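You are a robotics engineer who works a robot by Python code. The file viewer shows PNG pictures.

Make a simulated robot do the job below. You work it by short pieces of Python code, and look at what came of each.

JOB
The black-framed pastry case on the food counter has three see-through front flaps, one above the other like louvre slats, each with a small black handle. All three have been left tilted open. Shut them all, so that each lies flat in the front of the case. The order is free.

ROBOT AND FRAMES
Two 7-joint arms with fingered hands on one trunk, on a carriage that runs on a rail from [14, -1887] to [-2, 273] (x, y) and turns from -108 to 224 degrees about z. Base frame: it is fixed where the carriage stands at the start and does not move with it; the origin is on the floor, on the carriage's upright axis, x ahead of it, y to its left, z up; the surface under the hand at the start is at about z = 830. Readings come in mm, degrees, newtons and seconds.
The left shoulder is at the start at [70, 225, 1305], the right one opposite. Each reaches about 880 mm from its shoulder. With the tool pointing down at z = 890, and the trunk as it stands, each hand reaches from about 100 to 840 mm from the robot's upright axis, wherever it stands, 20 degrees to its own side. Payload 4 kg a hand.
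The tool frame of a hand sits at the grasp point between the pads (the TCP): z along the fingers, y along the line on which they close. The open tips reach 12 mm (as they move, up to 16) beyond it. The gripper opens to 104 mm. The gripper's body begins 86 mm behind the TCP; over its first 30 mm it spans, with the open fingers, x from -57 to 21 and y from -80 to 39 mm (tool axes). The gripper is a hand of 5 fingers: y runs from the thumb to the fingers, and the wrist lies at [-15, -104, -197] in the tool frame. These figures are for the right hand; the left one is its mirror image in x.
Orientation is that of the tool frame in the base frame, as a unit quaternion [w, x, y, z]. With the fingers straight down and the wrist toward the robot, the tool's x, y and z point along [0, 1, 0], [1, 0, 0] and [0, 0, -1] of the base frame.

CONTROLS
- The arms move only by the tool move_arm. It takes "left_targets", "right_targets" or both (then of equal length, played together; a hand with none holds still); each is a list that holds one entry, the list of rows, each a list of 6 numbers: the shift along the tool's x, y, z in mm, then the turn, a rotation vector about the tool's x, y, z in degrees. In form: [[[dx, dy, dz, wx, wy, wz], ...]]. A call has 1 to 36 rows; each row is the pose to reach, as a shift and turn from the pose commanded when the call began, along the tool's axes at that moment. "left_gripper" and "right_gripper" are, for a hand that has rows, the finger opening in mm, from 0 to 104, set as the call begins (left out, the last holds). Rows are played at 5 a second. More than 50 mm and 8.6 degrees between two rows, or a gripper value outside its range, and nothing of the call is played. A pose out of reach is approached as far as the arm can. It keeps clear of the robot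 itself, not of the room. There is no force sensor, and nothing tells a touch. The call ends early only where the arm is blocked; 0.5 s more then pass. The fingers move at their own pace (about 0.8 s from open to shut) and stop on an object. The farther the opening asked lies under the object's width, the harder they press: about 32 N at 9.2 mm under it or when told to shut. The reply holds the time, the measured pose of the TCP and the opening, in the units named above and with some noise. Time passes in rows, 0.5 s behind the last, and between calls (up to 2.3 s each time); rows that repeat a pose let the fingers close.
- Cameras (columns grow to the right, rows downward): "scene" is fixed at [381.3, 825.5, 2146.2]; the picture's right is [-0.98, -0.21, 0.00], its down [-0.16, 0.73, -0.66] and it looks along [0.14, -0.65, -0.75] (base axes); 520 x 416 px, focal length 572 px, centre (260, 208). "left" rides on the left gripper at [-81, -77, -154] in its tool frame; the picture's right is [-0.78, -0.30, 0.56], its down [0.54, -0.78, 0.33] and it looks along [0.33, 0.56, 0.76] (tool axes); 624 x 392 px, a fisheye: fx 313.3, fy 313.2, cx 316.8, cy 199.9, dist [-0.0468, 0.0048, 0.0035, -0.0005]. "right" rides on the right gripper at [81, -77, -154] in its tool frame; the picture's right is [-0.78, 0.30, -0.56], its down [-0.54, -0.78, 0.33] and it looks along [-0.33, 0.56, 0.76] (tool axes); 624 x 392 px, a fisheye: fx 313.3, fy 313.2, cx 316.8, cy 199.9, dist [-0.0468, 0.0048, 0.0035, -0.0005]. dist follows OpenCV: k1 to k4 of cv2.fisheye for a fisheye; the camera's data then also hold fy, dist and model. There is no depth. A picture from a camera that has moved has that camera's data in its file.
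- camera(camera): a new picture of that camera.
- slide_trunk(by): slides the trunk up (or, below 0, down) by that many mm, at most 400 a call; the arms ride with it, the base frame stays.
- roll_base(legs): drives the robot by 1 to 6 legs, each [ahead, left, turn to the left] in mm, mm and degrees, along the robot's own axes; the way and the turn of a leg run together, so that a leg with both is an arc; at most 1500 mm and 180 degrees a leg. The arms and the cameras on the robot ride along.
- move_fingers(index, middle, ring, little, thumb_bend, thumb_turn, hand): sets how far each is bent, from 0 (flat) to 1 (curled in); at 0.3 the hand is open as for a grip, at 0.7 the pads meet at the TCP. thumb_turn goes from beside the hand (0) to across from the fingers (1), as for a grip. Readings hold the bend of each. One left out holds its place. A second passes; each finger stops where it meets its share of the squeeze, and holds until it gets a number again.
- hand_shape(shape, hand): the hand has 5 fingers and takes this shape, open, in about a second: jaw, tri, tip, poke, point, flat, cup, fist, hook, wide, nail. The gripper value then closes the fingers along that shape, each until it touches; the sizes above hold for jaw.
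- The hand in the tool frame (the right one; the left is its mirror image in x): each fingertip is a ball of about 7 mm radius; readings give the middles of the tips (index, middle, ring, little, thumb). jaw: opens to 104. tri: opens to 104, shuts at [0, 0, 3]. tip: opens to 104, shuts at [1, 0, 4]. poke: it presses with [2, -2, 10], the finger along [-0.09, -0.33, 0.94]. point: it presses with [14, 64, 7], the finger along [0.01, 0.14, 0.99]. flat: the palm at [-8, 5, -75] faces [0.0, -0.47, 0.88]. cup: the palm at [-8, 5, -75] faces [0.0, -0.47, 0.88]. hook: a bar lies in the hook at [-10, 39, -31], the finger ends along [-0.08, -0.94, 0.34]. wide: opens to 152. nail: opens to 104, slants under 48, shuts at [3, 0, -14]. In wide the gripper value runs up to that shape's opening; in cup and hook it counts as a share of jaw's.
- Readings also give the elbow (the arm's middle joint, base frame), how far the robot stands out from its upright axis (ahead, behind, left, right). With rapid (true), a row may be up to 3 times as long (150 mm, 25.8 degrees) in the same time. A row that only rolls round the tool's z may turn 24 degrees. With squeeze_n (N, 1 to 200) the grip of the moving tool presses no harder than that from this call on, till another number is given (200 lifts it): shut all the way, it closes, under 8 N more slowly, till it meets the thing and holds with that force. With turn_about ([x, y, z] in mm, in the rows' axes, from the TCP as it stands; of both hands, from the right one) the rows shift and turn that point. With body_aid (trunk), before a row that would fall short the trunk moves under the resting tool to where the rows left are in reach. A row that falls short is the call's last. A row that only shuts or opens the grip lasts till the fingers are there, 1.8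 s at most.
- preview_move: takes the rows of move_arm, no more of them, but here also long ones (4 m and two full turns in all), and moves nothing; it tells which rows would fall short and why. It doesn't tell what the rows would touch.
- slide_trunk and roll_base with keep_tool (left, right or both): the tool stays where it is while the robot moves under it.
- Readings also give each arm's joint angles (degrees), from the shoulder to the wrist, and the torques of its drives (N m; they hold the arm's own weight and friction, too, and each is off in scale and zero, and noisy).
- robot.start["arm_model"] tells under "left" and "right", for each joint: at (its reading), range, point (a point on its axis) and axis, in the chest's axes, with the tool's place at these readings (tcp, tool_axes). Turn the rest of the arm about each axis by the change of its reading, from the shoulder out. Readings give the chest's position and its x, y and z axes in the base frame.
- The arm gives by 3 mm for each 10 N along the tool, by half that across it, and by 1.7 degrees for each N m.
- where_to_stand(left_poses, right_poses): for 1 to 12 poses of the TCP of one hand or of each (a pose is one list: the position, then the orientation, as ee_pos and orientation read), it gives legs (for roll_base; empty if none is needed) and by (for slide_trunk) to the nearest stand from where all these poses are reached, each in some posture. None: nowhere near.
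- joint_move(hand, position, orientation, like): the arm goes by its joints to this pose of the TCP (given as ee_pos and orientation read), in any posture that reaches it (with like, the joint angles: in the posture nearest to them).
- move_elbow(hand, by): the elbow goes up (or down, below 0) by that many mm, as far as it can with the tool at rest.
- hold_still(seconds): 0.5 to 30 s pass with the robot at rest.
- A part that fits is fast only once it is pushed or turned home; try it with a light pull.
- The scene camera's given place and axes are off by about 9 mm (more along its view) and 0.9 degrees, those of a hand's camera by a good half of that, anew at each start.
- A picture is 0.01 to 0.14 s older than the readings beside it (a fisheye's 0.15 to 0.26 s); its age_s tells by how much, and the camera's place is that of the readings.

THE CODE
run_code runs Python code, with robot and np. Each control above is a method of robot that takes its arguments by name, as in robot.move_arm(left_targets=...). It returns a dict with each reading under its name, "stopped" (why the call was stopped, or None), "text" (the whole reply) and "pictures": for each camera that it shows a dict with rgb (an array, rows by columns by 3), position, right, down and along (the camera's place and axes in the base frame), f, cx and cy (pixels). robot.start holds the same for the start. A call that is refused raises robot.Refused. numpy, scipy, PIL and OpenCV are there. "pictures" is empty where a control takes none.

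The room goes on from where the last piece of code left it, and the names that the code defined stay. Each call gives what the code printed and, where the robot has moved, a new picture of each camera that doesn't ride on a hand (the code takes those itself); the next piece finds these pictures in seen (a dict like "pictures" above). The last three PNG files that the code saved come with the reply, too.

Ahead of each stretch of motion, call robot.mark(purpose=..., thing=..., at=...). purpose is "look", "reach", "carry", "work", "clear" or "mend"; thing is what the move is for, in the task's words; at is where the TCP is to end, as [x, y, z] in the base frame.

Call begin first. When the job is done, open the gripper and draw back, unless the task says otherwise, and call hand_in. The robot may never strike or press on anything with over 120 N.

Request:
begin()

```text
The code runs in /workdir/runs/start0.
clock: 0.0
left_ee_pos: [459.4, 316.6, 1517.5]
left_orientation: [-0.001, 0.707, 0.708, 0.0]
left_finger_gap: 103.4
left_shape: jaw
left_bend: [0.3, 0.3, 0.3, 0.3, 0.3, 0.97]
left_fingertips: [[-6.0, 57.9, 2.6], [11.3, 59.3, 4.3], [27.7, 60.6, 0.7], [43.5, 57.0, -19.6], [-0.8, -59.1, 1.7]]
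left_joint angles: [-5.2, 135.0, 43.4, 86.1, 122.2, -84.8, 26.1]
left_joint torques: [5.94, 8.54, 4.82, -4.09, -0.42, 0.8, 0.06]
left_elbow: [108.4, 456.7, 1550.0]
right_ee_pos: [520.1, -27.8, 1508.9]
right_orientation: [0.0, 0.707, 0.707, 0.001]
right_finger_gap: 103.4
right_shape: jaw
right_bend: [0.3, 0.3, 0.3, 0.3, 0.3, 0.97]
right_fingertips: [[5.5, 57.9, 2.9], [-11.4, 58.9, 4.1], [-28.1, 59.6, 0.7], [-42.8, 56.7, -19.3], [-0.2, -58.7, 1.8]]
right_joint angles: [130.6, 14.5, -75.5, 71.4, -91.6, 105.7, -122.8]
right_joint torques: [15.08, 0.58, 3.82, -3.25, -0.62, -0.68, 0.15]
right_elbow: [319.5, -291.6, 1527.1]
trunk travel left (down, up): [-800.0, 140.0]
robot x, y, heading: [3.3, -0.4, 0.1]
stands out: [596.0, 228.0, 535.0, 2108.0]
chest position: [-0.5, 0.5, 1305.0]
chest axes: [[1.0, 0.0, 0.0], [0.0, 1.0, 0.0], [0.0, 0.0, 1.0]]
at 0 s; pictures: scene
```

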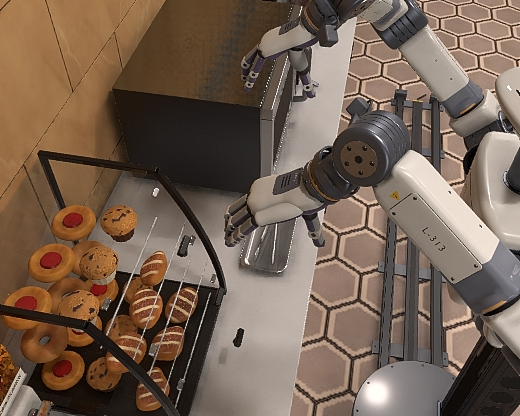

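```python
import numpy as np, cv2
from PIL import Image
print(robot.start.keys())
print(robot.start['arm_model'])
pics={}
for c in ['scene','left','right']:
    r=robot.camera(camera=c)
    p=r['pictures'][c]
    pics[c]=p
    print(c,{k:v for k,v in p.items() if k!='rgb'})
    im=Image.fromarray(p['rgb'])
    s=3 if c=='scene' else 2
    im.resize((im.width*s,im.height*s),Image.LANCZOS).save(f'{c}0.png')
```

```text
dict_keys(['stopped', 'text', 'clock', 'left_ee_pos', 'left_orientation', 'left_finger_gap', 'left_shape', 'left_bend', 'left_fingertips', 'left_joint angles', 'left_joint torques', 'left_elbow', 'right_ee_pos', 'right_orientation', 'right_finger_gap', 'right_shape', 'right_bend', 'right_fingertips', 'right_joint angles', 'right_joint torques', 'right_elbow', 'trunk travel left (down, up)', 'robot x, y, heading', 'stands out', 'chest position', 'chest axes', 'pictures', 'arm_model'])
{'left': {'at': [-5.19, 134.97, 43.45, 86.07, 122.2, -84.77, 26.06], 'range': [[-66.0, 170.0], [-23.0, 147.0], [-147.0, 147.0], [2.0, 144.0], [-164.0, 164.0], [-115.0, 115.0], [-172.0, 172.0]], 'point': [[70.0, 155.0, 0.0], [70.0, 225.0, 0.0], [76.5, 297.2, 71.8], [107.0, 455.8, 247.7], [186.1, 425.9, 308.9], [353.5, 330.9, 410.3], [386.7, 331.0, 366.4]], 'axis': [[0.0, -1.0, 0.0], [0.9959, 0.0, -0.0905], [-0.064, -0.7074, -0.7039], [0.6384, 0.5131, -0.5737], [-0.7696, 0.4364, -0.4661], [-0.3496, -0.8989, -0.2642], [-0.6022, -0.0004, 0.7983]], 'slides': [False, False, False, False, False, False, False], 'tcp': [458.1, 316.0, 213.1], 'tool_axes': [[-0.0012, 1.0, -0.0004], [1.0, 0.0012, 0.0005], [0.0005, -0.0004, -1.0]]}, 'right': {'at': [130.61, 14.48, -75.45, 71.43, -91.6, 105.69, -122.8], 'range': [[-66.0, 170.0], [-23.0, 147.0], [-147.0, 147.0], [2.0, 144.0], [-164.0, 164.0],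 [-115.0, 115.0], [-172.0, 172.0]], 'point': [[70.0, -155.0, 0.0], [70.0, -225.0, 0.0], [144.9, -250.5, 64.3], [320.3, -291.3, 221.3], [360.0, -219.2, 285.4], [415.1, -43.2, 400.9], [448.2, -43.1, 357.0]], 'axis': [[0.0, -1.0, 0.0], [0.651, 0.0, -0.7591], [0.735, -0.25, 0.6303], [-0.6778, -0.2432, 0.6939], [0.2532, 0.8088, 0.5309], [-0.6711, 0.5421, -0.5058], [0.6024, 0.001, -0.7982]], 'slides': [False, False, False, False, False, False, False], 'tcp': [519.7, -27.9, 203.7], 'tool_axes': [[-0.0002, 1.0, 0.0011], [1.0, 0.0002, 0.0007], [0.0007, 0.0011, -1.0]]}}
scene {'position': array([ 381.3,  825.5, 2146.2]), 'right': array([-0.978 , -0.2086,  0.    ]), 'down': array([-0.1565,  0.7336, -0.6613]), 'along': array([ 0.138 , -0.6468, -0.7501]), 'f': 571.5, 'cx': 260.0, 'cy': 208.0, 'age_s': 0.065}
left {'position': array([ 379.8,  236. , 1672.3]), 'right': array([-0.2948, -0.7768, -0.5565]), 'down': array([-0.7773,  0.5337, -0.3332]), 'along': array([ 0.5557,  0.3344, -0.7611]), 'f': 313.3, 'cx': 316.8, 'cy': 199.9, 'fy': 313.2, 'dist': array([-0.0468,  0.0048,  0.0035, -0.0005]), 'model': 'fisheye', 'age_s': 0.18}
right {'position': array([ 441.7,   54.5, 1663.9]), 'right': array([ 0.2946, -0.777 ,  0.5562]), 'down': array([-0.7765, -0.5339, -0.3346]), 'along': array([ 0.5569, -0.3333, -0.7607]), 'f': 313.3, 'cx': 316.8, 'cy': 199.9, 'fy': 313.2, 'dist': array([-0.0468,  0.0048,  0.0035, -0.0005]), 'model': 'fisheye', 'age_s': 0.209}
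at 0 s; pictures: scene0.png, left0.png, right0.png
```

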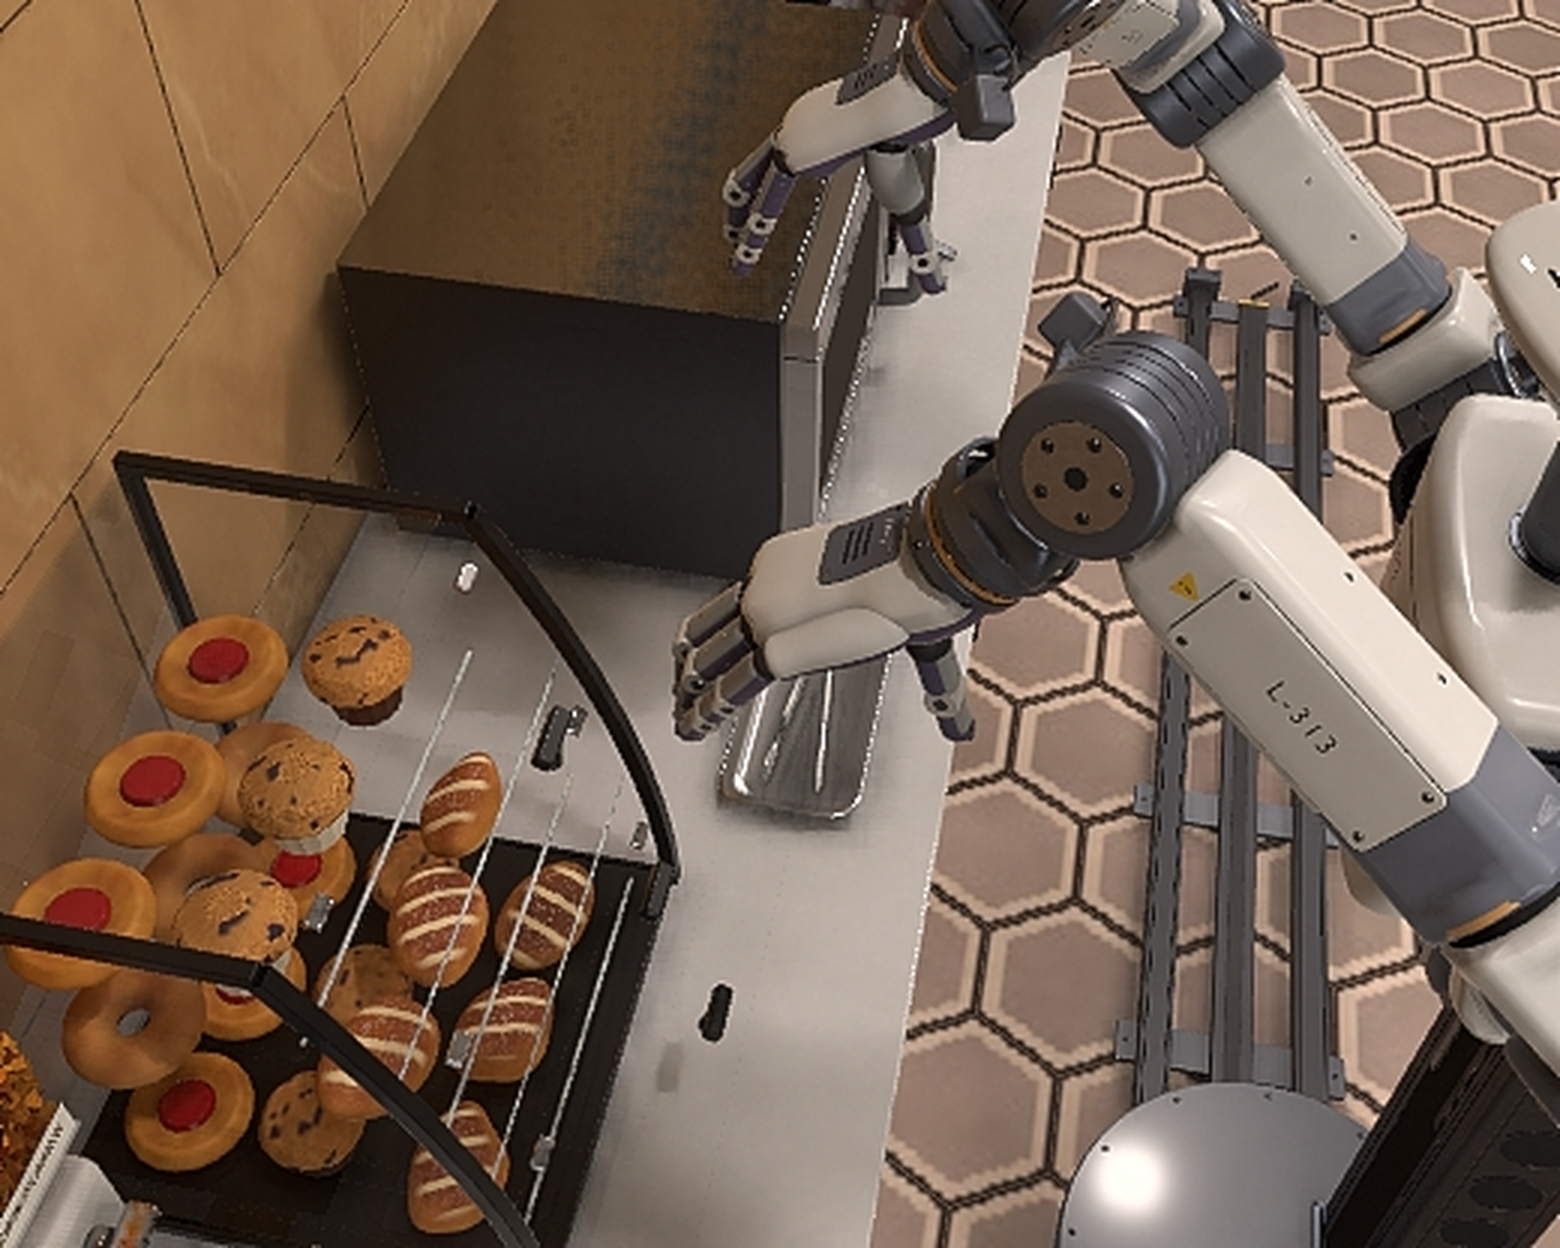

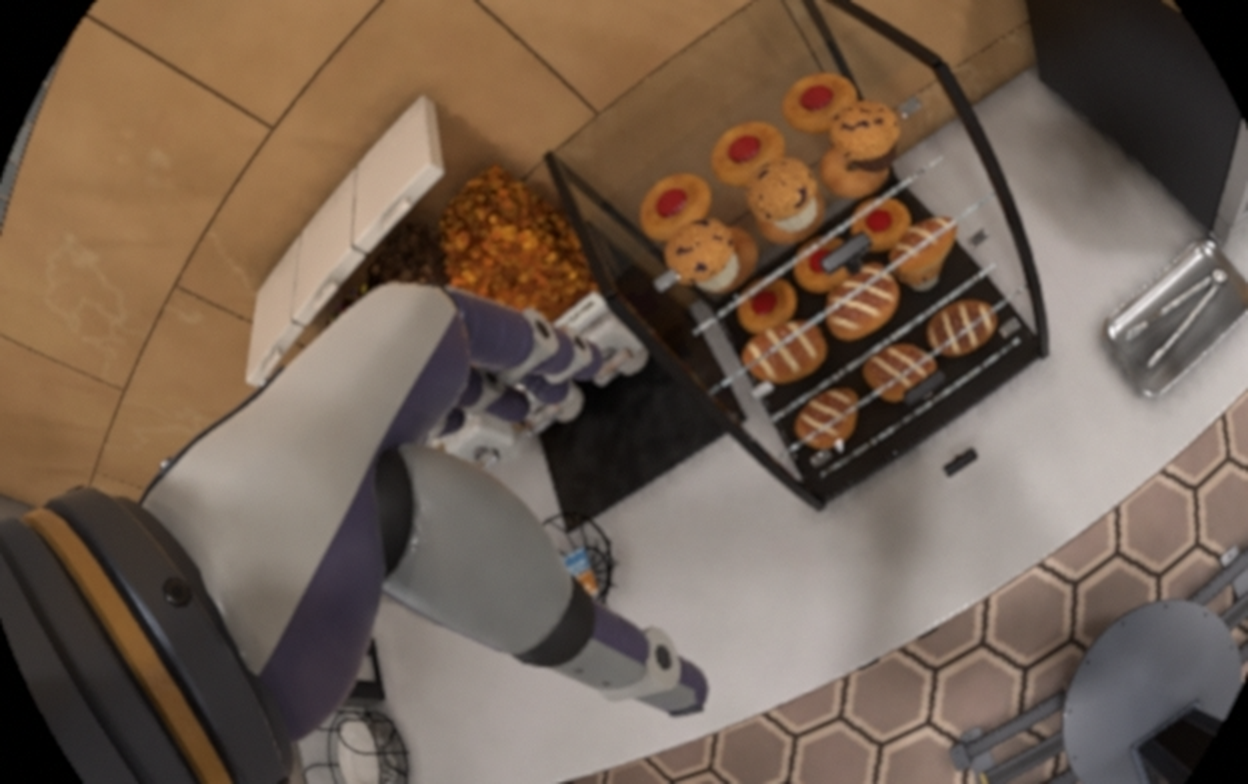

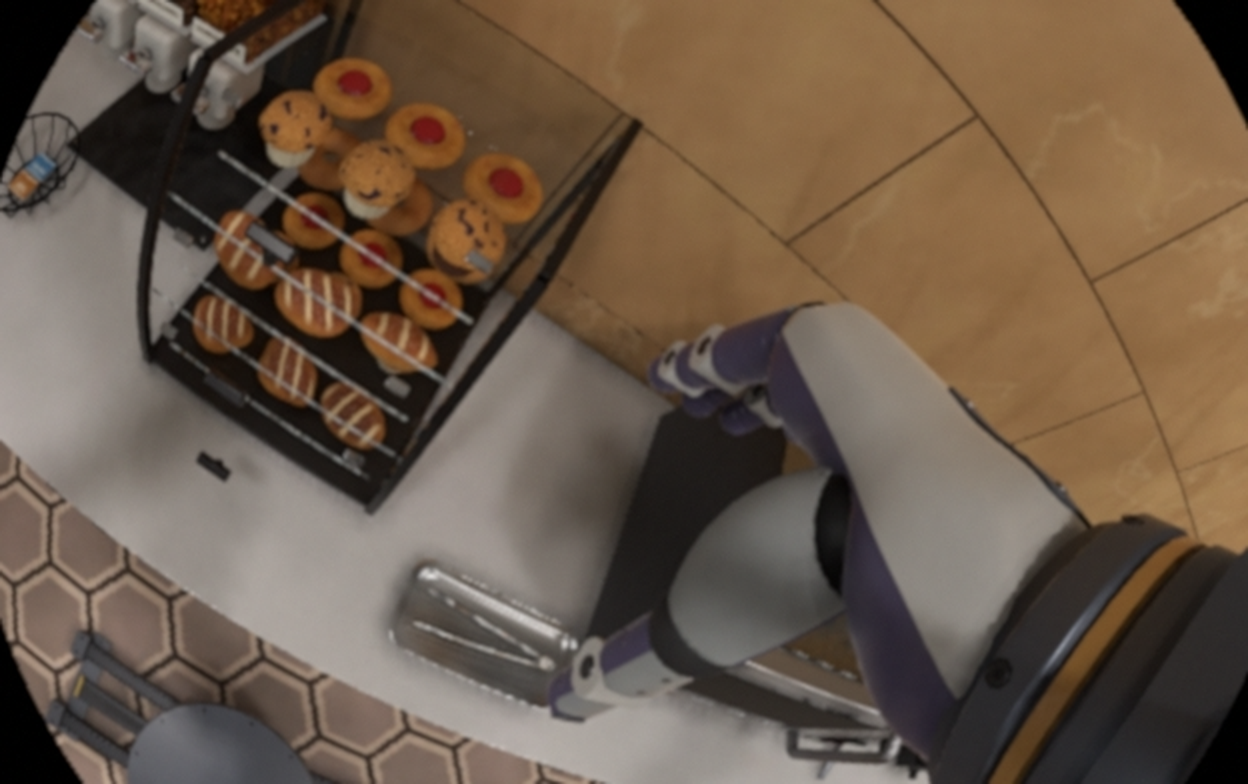

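```python
def grab(c,n=6):
    acc=[];ps=[]
    for i in range(n):
        p=robot.camera(camera=c)['pictures'][c]
        acc.append(p['rgb'].astype(float)); ps.append(p)
    q=dict(ps[-1]); q['rgb']=np.mean(acc,0)
    for k in ['position','right','down','along']:
        q[k]=np.mean([np.array(p[k],float) for p in ps],0)
    return q
def crop(p,x0,y0,x1,y1,s,name,gamma=0.8,marks=None,grid=True):
    a=np.clip(p['rgb'].astype(float)/255,0,1)**gamma*255
    a=a[y0:y1,x0:x1].astype(np.uint8)
    b=cv2.resize(a,None,fx=s,fy=s,interpolation=cv2.INTER_CUBIC)
    b=np.ascontiguousarray(b)
    if grid:
        for x in range((x0//20+1)*20,x1,20):
            X=int((x-x0+0.5)*s); cv2.line(b,(X,0),(X,10),(255,255,0),1); cv2.putText(b,str(x),(X-12,22),0,0.4,(255,255,0),1)
        for y in range((y0//20+1)*20,y1,20):
            Y=int((y-y0+0.5)*s); cv2.line(b,(0,Y),(10,Y),(255,255,0),1); cv2.putText(b,str(y),(12,Y+4),0,0.4,(255,255,0),1)
    if marks:
        for m in marks:
            if isinstance(m,tuple) and m[0]=='line':
                pts=np.array([[(u-x0+0.5)*s,(v-y0+0.5)*s] for u,v in m[1]])
                cv2.polylines(b,[pts.astype(np.int32)],False,m[2],1,cv2.LINE_AA)
            else:
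                u,v=m
                cv2.circle(b,(int((u-x0+0.5)*s),int((v-y0+0.5)*s)),4,(0,255,0),1,cv2.LINE_AA)
    Image.fromarray(b).save(name)
P0={c:grab(c) for c in ['scene','left','right']}
crop(P0['scene'],60,140,270,416,5,'s.png')
crop(P0['left'],290,10,540,270,5,'l.png')
crop(P0['right'],50,10,300,270,5,'r.png')
```

```text
at 0 s; pictures: s.png, l.png, r.png
```

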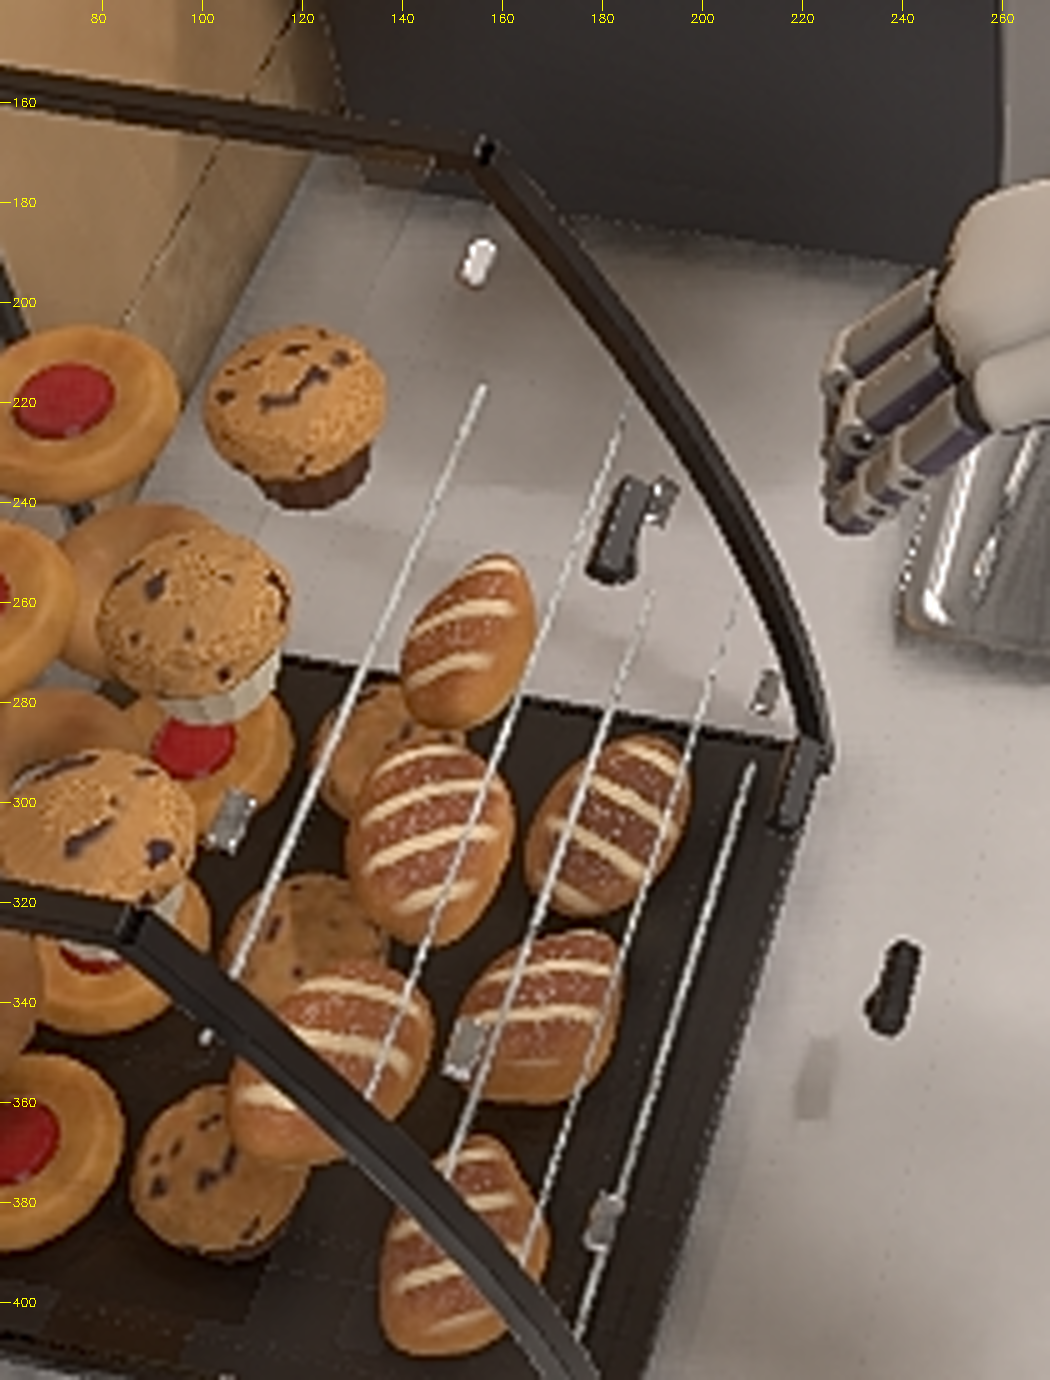

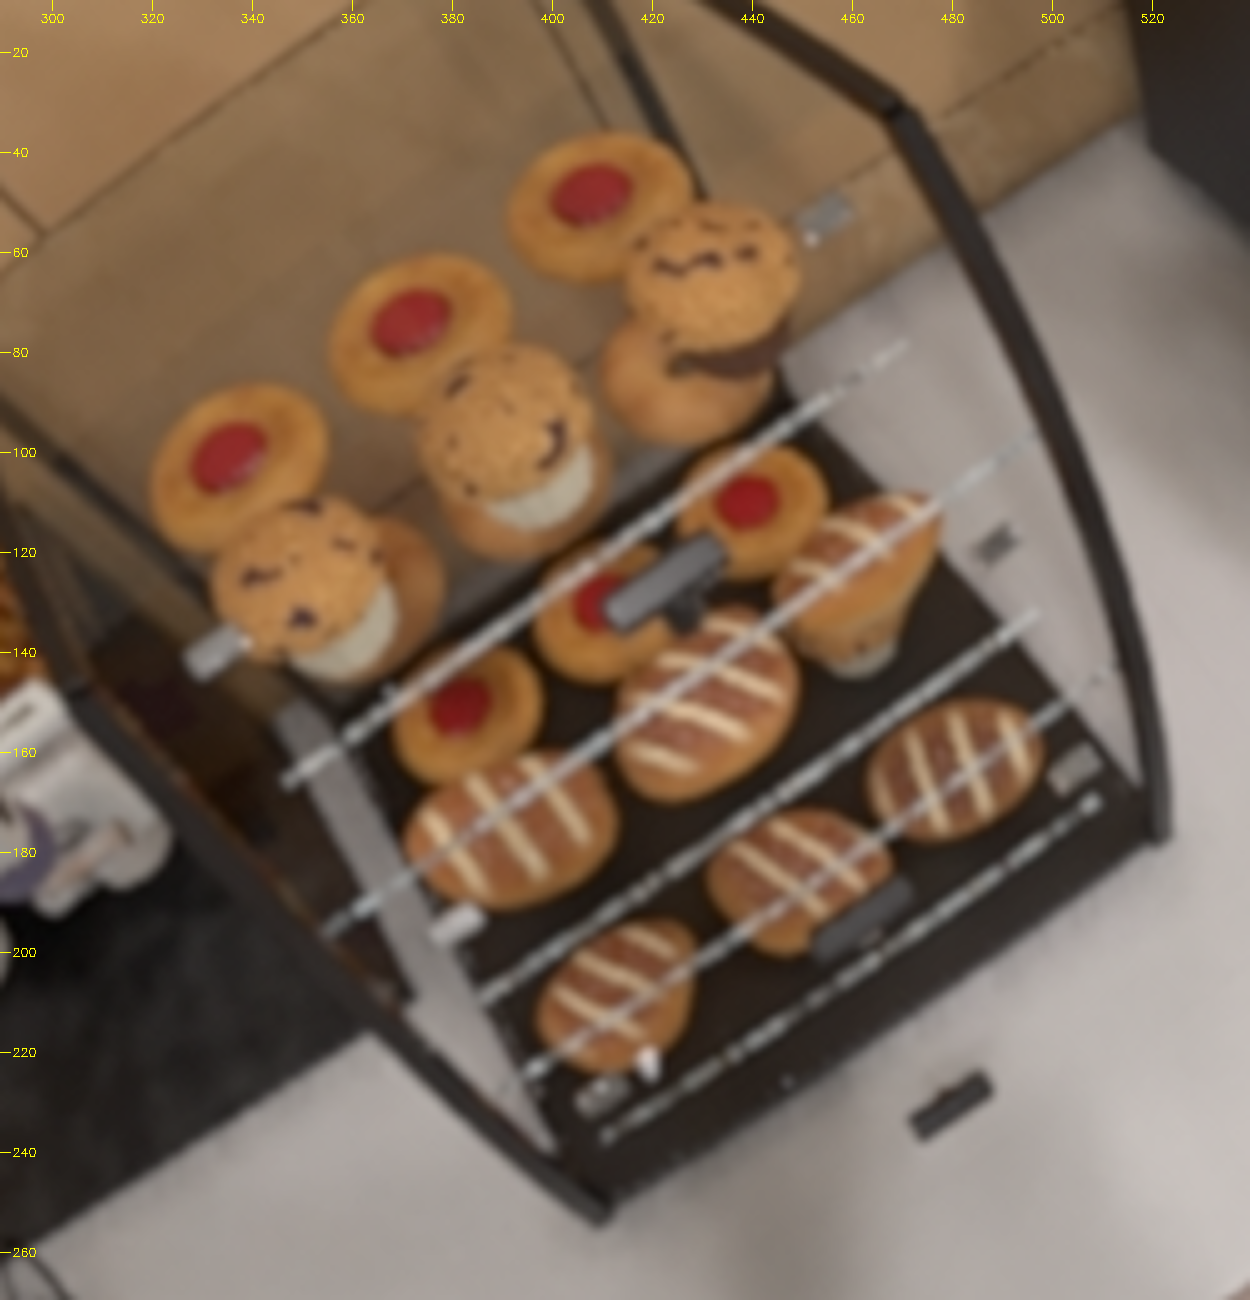

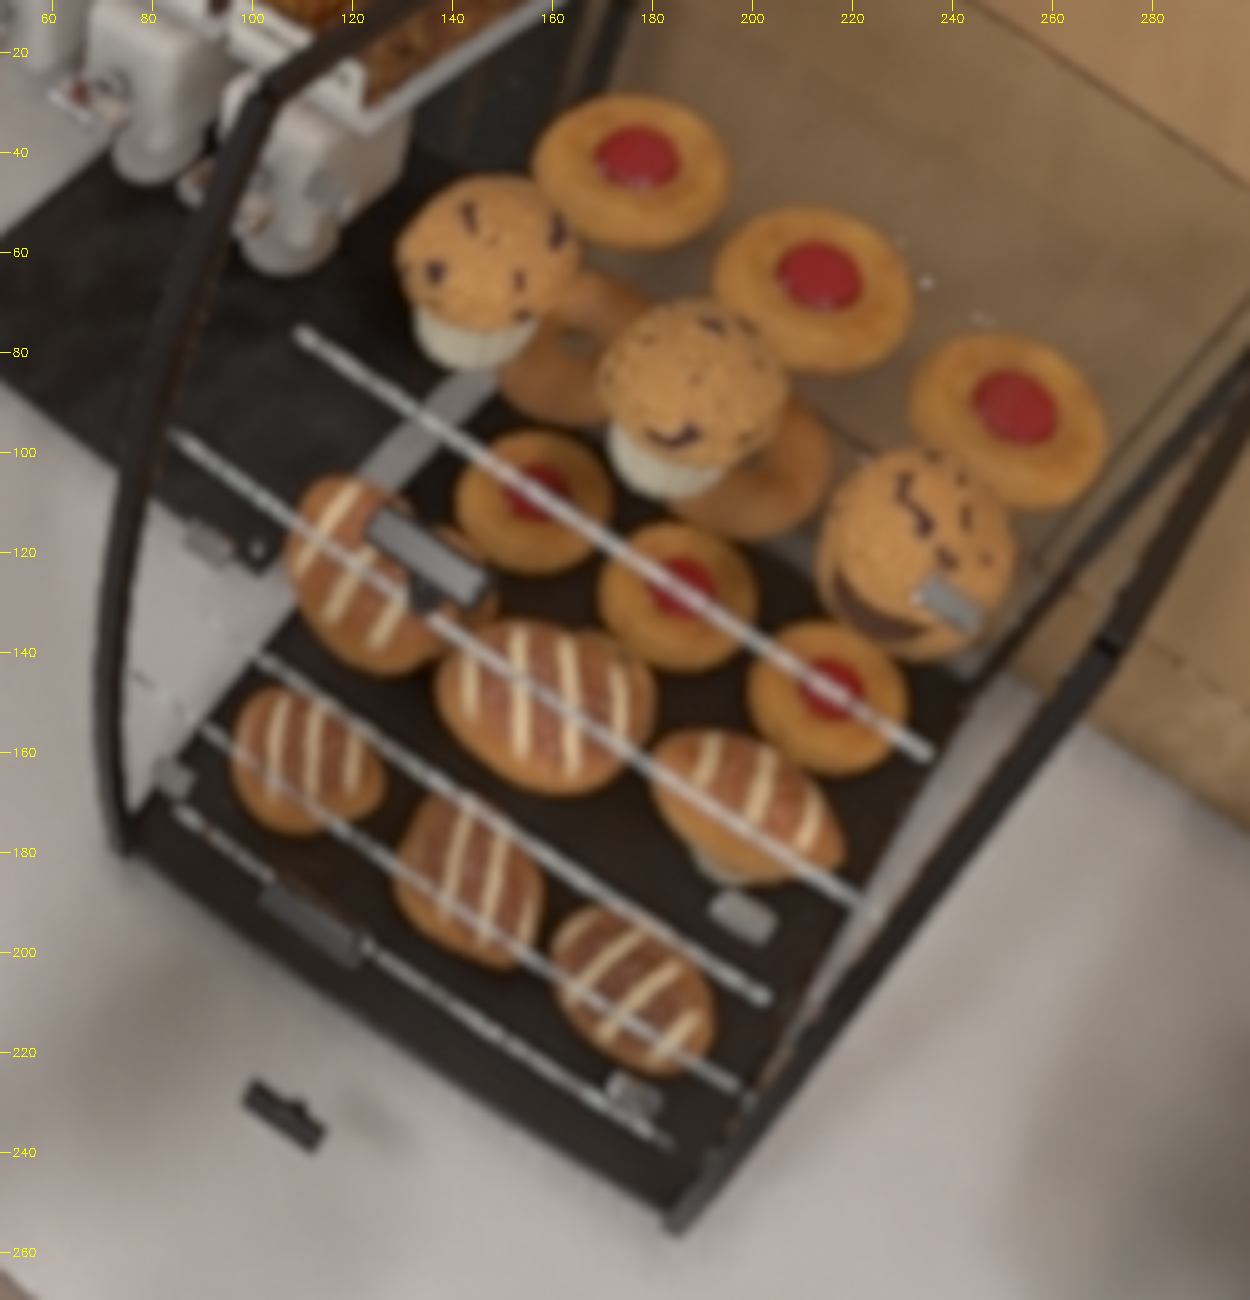

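```python
from scipy.optimize import least_squares
from scipy.spatial.transform import Rotation as Rot
np.set_printoptions(precision=1,suppress=True,linewidth=150)
def camR(p):
    R=np.array([p['right'],p['down'],p['along']],float)
    U,_,Vt=np.linalg.svd(R); return U@Vt
def proj(p,X):
    X=np.atleast_2d(np.array(X,float))
    c=(X-np.array(p['position']))@camR(p).T
    if p.get('model')=='fisheye':
        r=np.hypot(c[:,0],c[:,1]); th=np.arctan2(r,c[:,2]); k=p['dist']
        td=th*(1+k[0]*th**2+k[1]*th**4+k[2]*th**6+k[3]*th**8)
        return np.c_[p['cx']+p['f']*td*c[:,0]/r,p['cy']+p['fy']*td*c[:,1]/r]
    return np.c_[p['cx']+p['f']*c[:,0]/c[:,2],p['cy']+p['f']*c[:,1]/c[:,2]]
def ray(p,uv):
    x=(uv[0]-p['cx'])/p['f']; y=(uv[1]-p['cy'])/p.get('fy',p['f'])
    if p.get('model')=='fisheye':
        td=np.hypot(x,y); th=td;k=p['dist']
        for i in range(20): th=td/(1+k[0]*th**2+k[1]*th**4+k[2]*th**6+k[3]*th**8)
        d=np.array([x/td*np.sin(th),y/td*np.sin(th),np.cos(th)])
    else: d=np.array([x,y,1.]);d/=np.linalg.norm(d)
    return camR(p).T@d
def tri(obs):
    A=np.zeros((3,3));b=np.zeros(3)
    for p,uv in obs:
        d=ray(p,uv);M=np.eye(3)-np.outer(d,d);A+=M;b+=M@np.array(p['position'])
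    X=np.linalg.solve(A,b)
    return X,[proj(p,X)[0]-np.array(uv) for p,uv in obs]
def px(o,s,XY): return (o[0]+XY[0]/s-0.5,o[1]+XY[1]/s-0.5)
S=dict(h1R=(478,261),h1L=(231,822),h2R=(660,501),h2L=(464,1047),h3R=(767,692),h3L=(604,1221),k1=(618,528),k2=(801,783),k3=(895,988),fTR=(484,152),fTL=(130,925),fBR=(825,765))
L=dict(h1R=(826,218),h1L=(215,653),h2R=(995,546),h2L=(457,924),h3R=(1075,770),h3L=(602,1095),k1=(665,583),k2=(861,918),k3=(951,1105),fTR=(900,108),fTL=(80,695),fBR=(1160,835),fBL=(602,1218))
Rr=dict(h1R=(948,604),h1L=(328,187),h2R=(742,916),h2L=(207,541),h3R=(634,1095),h3L=(172,777),k1=(427,555),k2=(311,924),k3=(284,1116),fTR=(1108,648),fTL=(262,98),fBR=(677,1228),fBL=(127,850))
OBS={'scene':{k:px((60,140),5,v) for k,v in S.items()},'left':{k:px((290,10),5,v) for k,v in L.items()},'right':{k:px((50,10),5,v) for k,v in Rr.items()}}
for k in L:
    obs=[(P0[c],OBS[c][k]) for c in OBS if k in OBS[c]]
    X,res=tri(obs)
    X2,res2=tri([(P0[c],OBS[c][k]) for c in ['left','right']])
    print(k,X,np.array(res).ravel(),'| LR',X2,np.array(res2).ravel())
```

```text
h1R [ 777.6   53.4 1250.6] [-0.7 -0.6  3.1  2.   0.1 -3.2] | LR [ 783.1   52.1 1245.8] [ 2.5  2.   1.1 -3.3]
h1L [ 772.5  341.4 1253.4] [-0.9  0.1  3.4  0.8 -0.4 -2.8] | LR [ 784.2  347.6 1241. ] [ 2.1  1.7  1.  -2.7]
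h2R [ 710.7   52.3 1100.9] [-0.6 -0.5  2.4  2.1  0.2 -2.7] | LR [ 711.9   51.9 1100.8] [ 2.2  1.7  0.7 -3. ]
h2L [ 706.7  338.6 1103.3] [-0.7  0.   2.6  1.  -0.2 -2.3] | LR [ 713.3  342.8 1091.9] [ 1.8  1.5  0.7 -2.3]
h3R [668.6  51.4 956. ] [-0.6 -0.4  1.5  1.5  0.1 -1.7] | LR [669.   51.3 957.1] [ 1.4  1.1  0.3 -1.9]
h3L [664.2 337.9 957.9] [-0.6  0.4  2.8  0.5 -0.5 -2.5] | LR [673.4 344.9 933.6] [ 1.7  1.4  0.5 -2.4]
k1 [ 668.5  195.7 1270.6] [-0.5  0.2  3.8  1.5  0.2 -3.9] | LR [ 673.5  197.  1263.4] [ 2.9  2.3  1.1 -3.8]
k2 [ 605.4  194.  1108.6] [-0.7  0.1  3.2  1.5 -0.2 -3.2] | LR [ 609.4  195.1 1099. ] [ 2.4  1.9  0.7 -3.3]
k3 [568.5 193.4 943.6] [-0.4  0.1  2.1  1.  -0.1 -2.2] | LR [571.  194.3 933.6] [ 1.6  1.4  0.4 -2.3]
fTR [ 791.7   -0.6 1263. ] [-0.7 -1.2  2.8  2.7  0.3 -3. ] | LR [ 793.4   -1.6 1263.2] [ 2.6  2.   1.1 -3.4]
fTL [ 785.5  393.6 1263.1] [-0.3  0.3  3.8  1.5  0.5 -3.8] | LR [ 793.3  398.9 1254.8] [ 3.   2.3  1.3 -3.7]
fBR [662.8  -6.5 806.1] [-1.2 -0.8  1.8  2.  -0.1 -1.7] | LR [663.6  -6.4 810.2] [ 1.6  1.2  0.3 -2.2]
fBL [669.8 403.9 770.7] [ 1.4  1.2  0.4 -1.9] | LR [669.8 403.9 770.7] [ 1.4  1.2  0.4 -1.9]
at 0 s; pictures: none, as the robot has not moved
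```

```python
def adj(p,d):
    # d: 3 shift (camera axes, mm), 3 rot (camera axes, deg)
    q=dict(p);R=camR(p)
    R2=Rot.from_rotvec(np.radians(d[3:])).as_matrix().T@R
    q['position']=np.array(p['position'])+R.T@d[:3]
    q['right'],q['down'],q['along']=R2
    return q
names=list(L.keys())
X0=np.array([tri([(P0[c],OBS[c][k]) for c in OBS if k in OBS[c]])[0] for k in names])
cams=['scene','left','right']
sig={'scene':np.array([5,5,9,.55,.55,.55]),'left':np.array([3,3,4,.35,.35,.35]),'right':np.array([3,3,4,.35,.35,.35])}
def f(x):
    r=[];X=dict(zip(names,x[18:].reshape(-1,3)))
    for i,c in enumerate(cams):
        d=x[6*i:6*i+6];q=adj(P0[c],d);r+=list(d/sig[c])
        for k,uv in OBS[c].items():
            r+=list((proj(q,X[k])[0]-uv)/(0.4 if k[0]!='f' else 0.8))
    for a,b in [('h1R','h1L'),('h2R','h2L'),('h3R','h3L'),('fTR','fTL'),('fBR','fBL')]:
        r.append((X[a][2]-X[b][2])/1.0)
    for s in 'RL':
        pass
    return np.array(r)
sol=least_squares(f,np.r_[np.zeros(18),X0.ravel()])
print(sol.cost); D={c:sol.x[6*i:6*i+6] for i,c in enumerate(cams)}
with np.printoptions(precision=2): print(D)
XX=dict(zip(names,sol.x[18:].reshape(-1,3)))
cov=np.linalg.inv(sol.jac.T@sol.jac);sd=np.sqrt(np.diag(cov))[18:].reshape(-1,3)
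for k,s_ in zip(names,sd): print(k,XX[k],s_)
```

```text
15.642004659827695
{'scene': array([ 1.72,  2.65, -2.95,  0.25,  0.03,  0.18]), 'left': array([ 4.68,  0.5 ,  0.31, -0.08,  0.08,  0.31]), 'right': array([ 0.6 , -4.37, -3.5 ,  0.08, -0.17,  0.1 ])}
h1R [ 772.1   55.3 1257.1] [5.2 3.4 5.8]
h1L [ 769.4  340.5 1257.5] [5.  3.2 5.8]
h2R [ 705.6   54.9 1109.7] [4.9 3.7 7.6]
h2L [ 703.4  338.2 1109.8] [4.8 3.3 7.5]
h3R [663.7  54.8 967.2] [4.9 4.1 9.6]
h3L [660.7 337.8 967.1] [4.9 3.6 9.6]
k1 [ 664.7  196.2 1276.1] [4.  2.7 5.4]
k2 [ 602.   195.1 1116.4] [4.  3.  7.3]
k3 [565.3 195.  954.2] [4.2 3.3 9.7]
fTR [ 787.     1.2 1267.7] [5.5 4.  5.9]
fTL [ 782.4  392.4 1267.5] [5.2 3.6 5.9]
fBR [657.9  -2.5 818.7] [ 5.8  5.5 13.9]
fBL [654.8 392.8 818.6] [ 5.9  4.9 13.9]
at 0 s; pictures: none, as the robot has not moved
```

```python
C0={c:adj(P0[c],D[c]) for c in cams}
S2=dict(l1R=(484,386),l1L=(205,1040),l2R=(625,412),l3R=(655,590),l4R=(738,600),l5R=(752,765))
L2=dict(l1R=(905,345),l1L=(283,783),l2R=(1040,432),l2L=(325,935),l3R=(1037,613),l3L=(483,1001),l4R=(1110,675),l4L=(505,1090),l5R=(1098,800),l5L=(603,1139))
R2=dict(l1R=(932,756),l1L=(297,333),l2R=(878,915),l2L=(170,435),l3R=(770,1000),l3L=(255,655),l4R=(755,1102),l4L=(130,675),l5R=(675,1147),l5L=(178,812))
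for k in L2:
    obs=[(C0['left'],px((290,10),5,L2[k])),(C0['right'],px((50,10),5,R2[k]))]
    if k in S2: obs.append((C0['scene'],px((60,140),5,S2[k])))
    X,res=tri(obs);print(k,X,np.array(res).ravel())
P0b={c:grab(c,20) for c in cams}
def hp(p,x0,y0,x1,y1,s,name,g=8,sg=3):
    a=p['rgb'].mean(2); h=(a-cv2.GaussianBlur(a,(0,0),sg))*g+128
    q=dict(p);q['rgb']=np.dstack([h]*3);crop(q,x0,y0,x1,y1,s,name,gamma=1)
hp(P0b['scene'],100,140,330,416,5,'s.png',g=14,sg=2)
hp(P0b['left'],320,10,580,320,4,'l.png',g=20)
hp(P0b['right'],20,10,300,320,4,'r.png',g=20)
```

```text
l1R [ 798.4   25.4 1135.6] [ 0.3 -0.2 -0.6  0.1 -0.4 -0.2]
l1L [ 793.6  369.8 1137.7] [ 0.6  0.1  0.1 -0.6  0.1  0.2]
l2R [ 736.7    6.  1112.5] [-1.5  1.3  0.9  0.8  0.2 -1. ]
l2L [ 730.2  389.5 1115.6] [ 0.3  0.2  0.1 -0.3]
l3R [730.1  23.4 993.1] [ 0.2 -0.1 -0.5  0.3 -0.5 -0.2]
l3L [785.6 388.1 864.8] [ 1.6  1.2  0.5 -2.1]
l4R [692.8   4.9 968.1] [ 0.4 -0.7 -0.5  0.  -0.1  0.4]
l4L [ 673.5  373.1 1006.9] [-0.2 -0.2 -0.1  0.3]
l5R [689.9  21.7 844. ] [ 0.  -0.  -0.2  0.2 -0.3 -0.1]
l5L [684.1 367.5 848.8] [ 0.2  0.2  0.1 -0.3]
at 0 s; pictures: s.png, l.png, r.png
```

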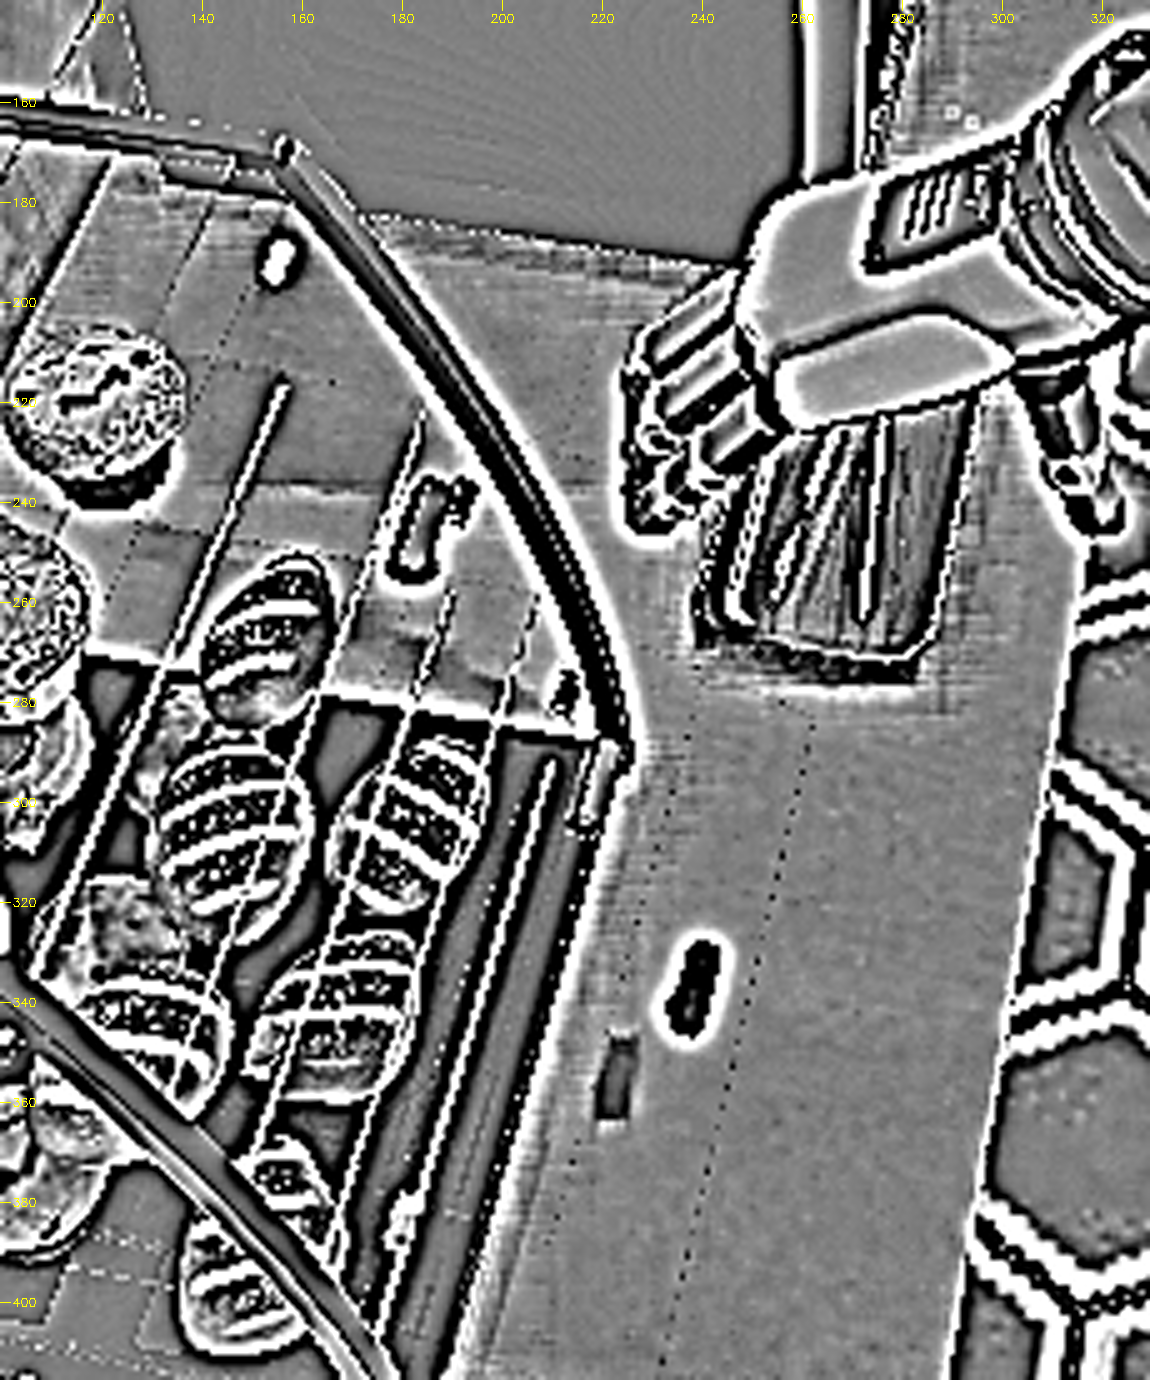

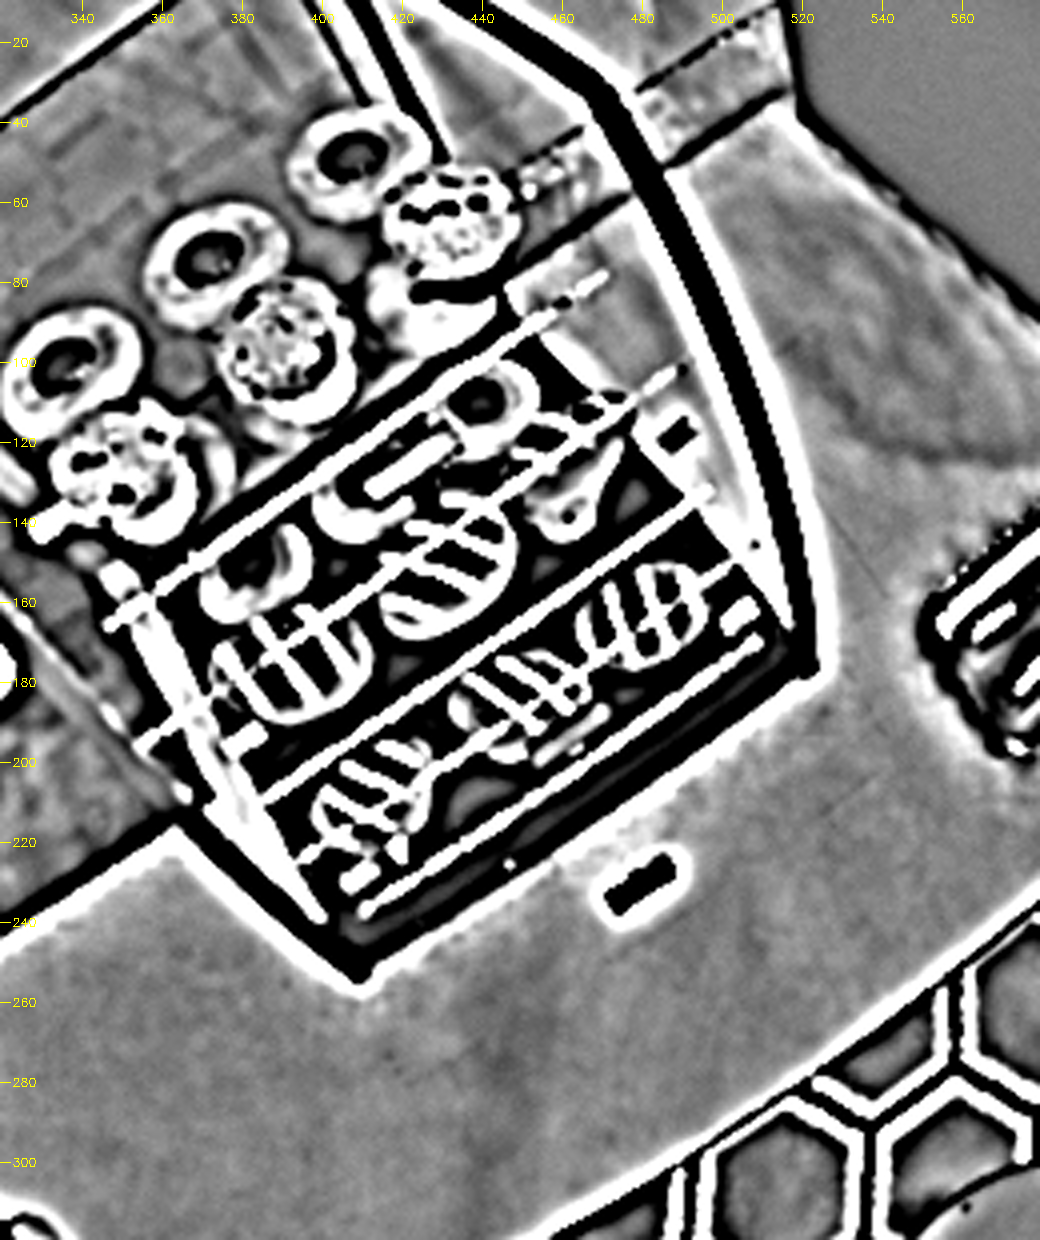

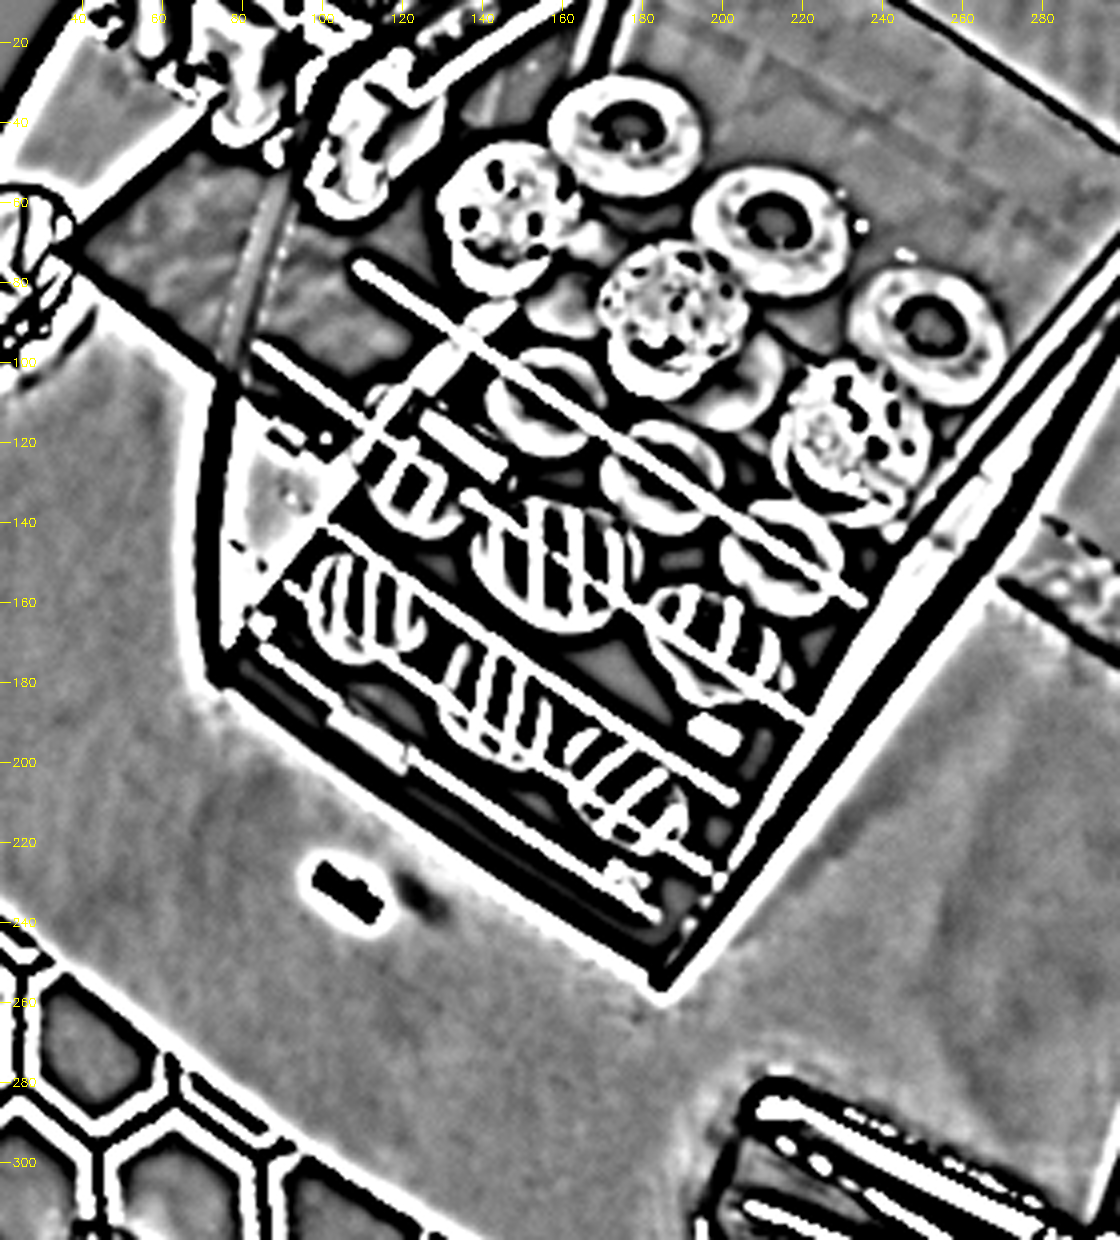

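```python
def onplane(p,uv,ax,val):
    d=ray(p,uv);o=np.array(p['position']);return o+d*(val-o[ax])/d[ax]
print('frame R from scene')
for XY in [(484,165),(560,270),(620,350),(690,450),(750,555),(790,640),(815,720),(822,760)]:
    print(onplane(C0['scene'],px((60,140),5,XY),1,0))
print('frame R from left')
for XY in [(900,115),(960,225),(1020,345),(1075,470),(1120,600),(1150,730),(1158,825)]:
    print(onplane(C0['left'],px((290,10),5,XY),1,0))
print('frame L from right')
for XY in [(262,100),(222,210),(175,350),(135,490),(112,620),(108,740),(125,845)]:
    print(onplane(C0['right'],px((50,10),5,XY),1,393))
def linefit_xz(p,uvs):
    # ray in the xz projection for a line parallel to y
    out=[]
    for uv in uvs:
        d=ray(p,uv);o=np.array(p['position']);out.append((o[0],o[2],d[0]/d[2]))
    return out
for nm,XYs,zs in [('e3',[(810,735),(757,950),(722,1105),(662,1362)],(900,920,940)),('e2',[(687,737),(640,900),(571,1162),(550,1255)],(1070,1090,1110)),('e1',[(585,385),(575,430)],(1230,1250,1270)),('t1',[(212,200),(165,320),(110,570)],(1250,1265,1280)),('t1b',[(250,280),(200,370)],(1250,1265,1280))]:
    for XY in XYs:
        print(nm,[onplane(C0['scene'],px((100,140),5,XY),2,z) for z in zs])
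# counter edge, tray
for XY in [(1063,60),(1000,460),(935,870),(880,1240)]:
    print('counter',onplane(C0['scene'],px((0,0),3,XY),2,820))
for XY in [(722,800),(850,822),(885,660)]:
    print('tray',onplane(C0['scene'],px((0,0),3,XY),2,835))
```

```text
frame R from scene
[ 788.5    0.  1257.8]
[ 761.1    0.  1196. ]
[ 737.9    0.  1146.4]
[ 709.6    0.  1079.9]
[ 685.     0.  1003.2]
[668.3   0.  935.2]
[658.6   0.  864.7]
[656.6   0.  826.6]
frame R from left
[ 789.1    0.  1263.4]
[ 767.1    0.  1217.7]
[ 741.6    0.  1166.1]
[ 714.5    0.  1108. ]
[ 688.6    0.  1035.7]
[667.    0.  940.5]
[658.2   0.  839.8]
frame L from right
[ 781.6  393.  1264.5]
[ 763.8  393.  1219.5]
[ 737.7  393.  1160.3]
[ 708.7  393.  1096.2]
[ 683.5  393.  1024.1]
[664.6 393.  935.6]
[656.3 393.  821.3]
e3 [array([549.2,  11.1, 900. ]), array([546.5,  24.2, 920. ]), array([543.7,  37.4, 940. ])]
e3 [array([549. , 139.7, 900. ]), array([546.2, 150.8, 920. ]), array([543.5, 161.8, 940. ])]
e3 [array([547.3, 223.5, 900. ]), array([544.6, 233.2, 920. ]), array([541.9, 242.9, 940. ])]
e3 [array([545.7, 349. , 900. ]), array([543. , 356.7, 920. ]), array([540.4, 364.4, 940. ])]
e2 [array([ 579.8,  135. , 1070. ]), array([ 576.1,  147.9, 1090. ]), array([ 572.4,  160.8, 1110. ])]
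e2 [array([ 580.2,  220.4, 1070. ]), array([ 576.5,  231.7, 1090. ]), array([ 572.7,  243. , 1110. ])]
e2 [array([ 578.2,  342.6, 1070. ]), array([ 574.5,  351.7, 1090. ]), array([ 570.8,  360.7, 1110. ])]
e2 [array([ 576.2,  382. , 1070. ]), array([ 572.5,  390.3, 1090. ]), array([ 568.8,  398.6, 1110. ])]
e1 [array([ 633.6,   74. , 1230. ]), array([ 628. ,   90.5, 1250. ]), array([ 622.5,  106.9, 1270. ])]
e1 [array([ 631.3,   98.9, 1230. ]), array([ 625.8,  114.8, 1250. ]), array([ 620.3,  130.8, 1270. ])]
t1 [array([ 816.,   20., 1250.]), array([ 808.7,   33.5, 1265. ]), array([ 801.4,   47.1, 1280. ])]
t1 [array([ 811.3,   91.7, 1250. ]), array([ 804.,  104., 1265.]), array([ 796.8,  116.3, 1280. ])]
t1 [array([ 786. ,  221.4, 1250. ]), array([ 779.2,  231.6, 1265. ]), array([ 772.4,  241.8, 1280. ])]
t1b [array([ 783.7,   62.3, 1250. ]), array([ 777. ,   75.1, 1265. ]), array([ 770.2,   88. , 1280. ])]
t1b [array([ 787.1,  115.3, 1250. ]), array([ 780.3,  127.2, 1265. ]), array([ 773.5,  139.2, 1280. ])]
counter [  448.9 -1494.1   820. ]
counter [ 433.6 -621.1  820. ]
counter [424.1 -59.8 820. ]
counter [415.4 290.9 820. ]
tray [630.9 -86.1 835. ]
tray [508.7 -86.  835. ]
tray [ 509.9 -287.9  835. ]
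at 0 s; pictures: none, as the robot has not moved
```

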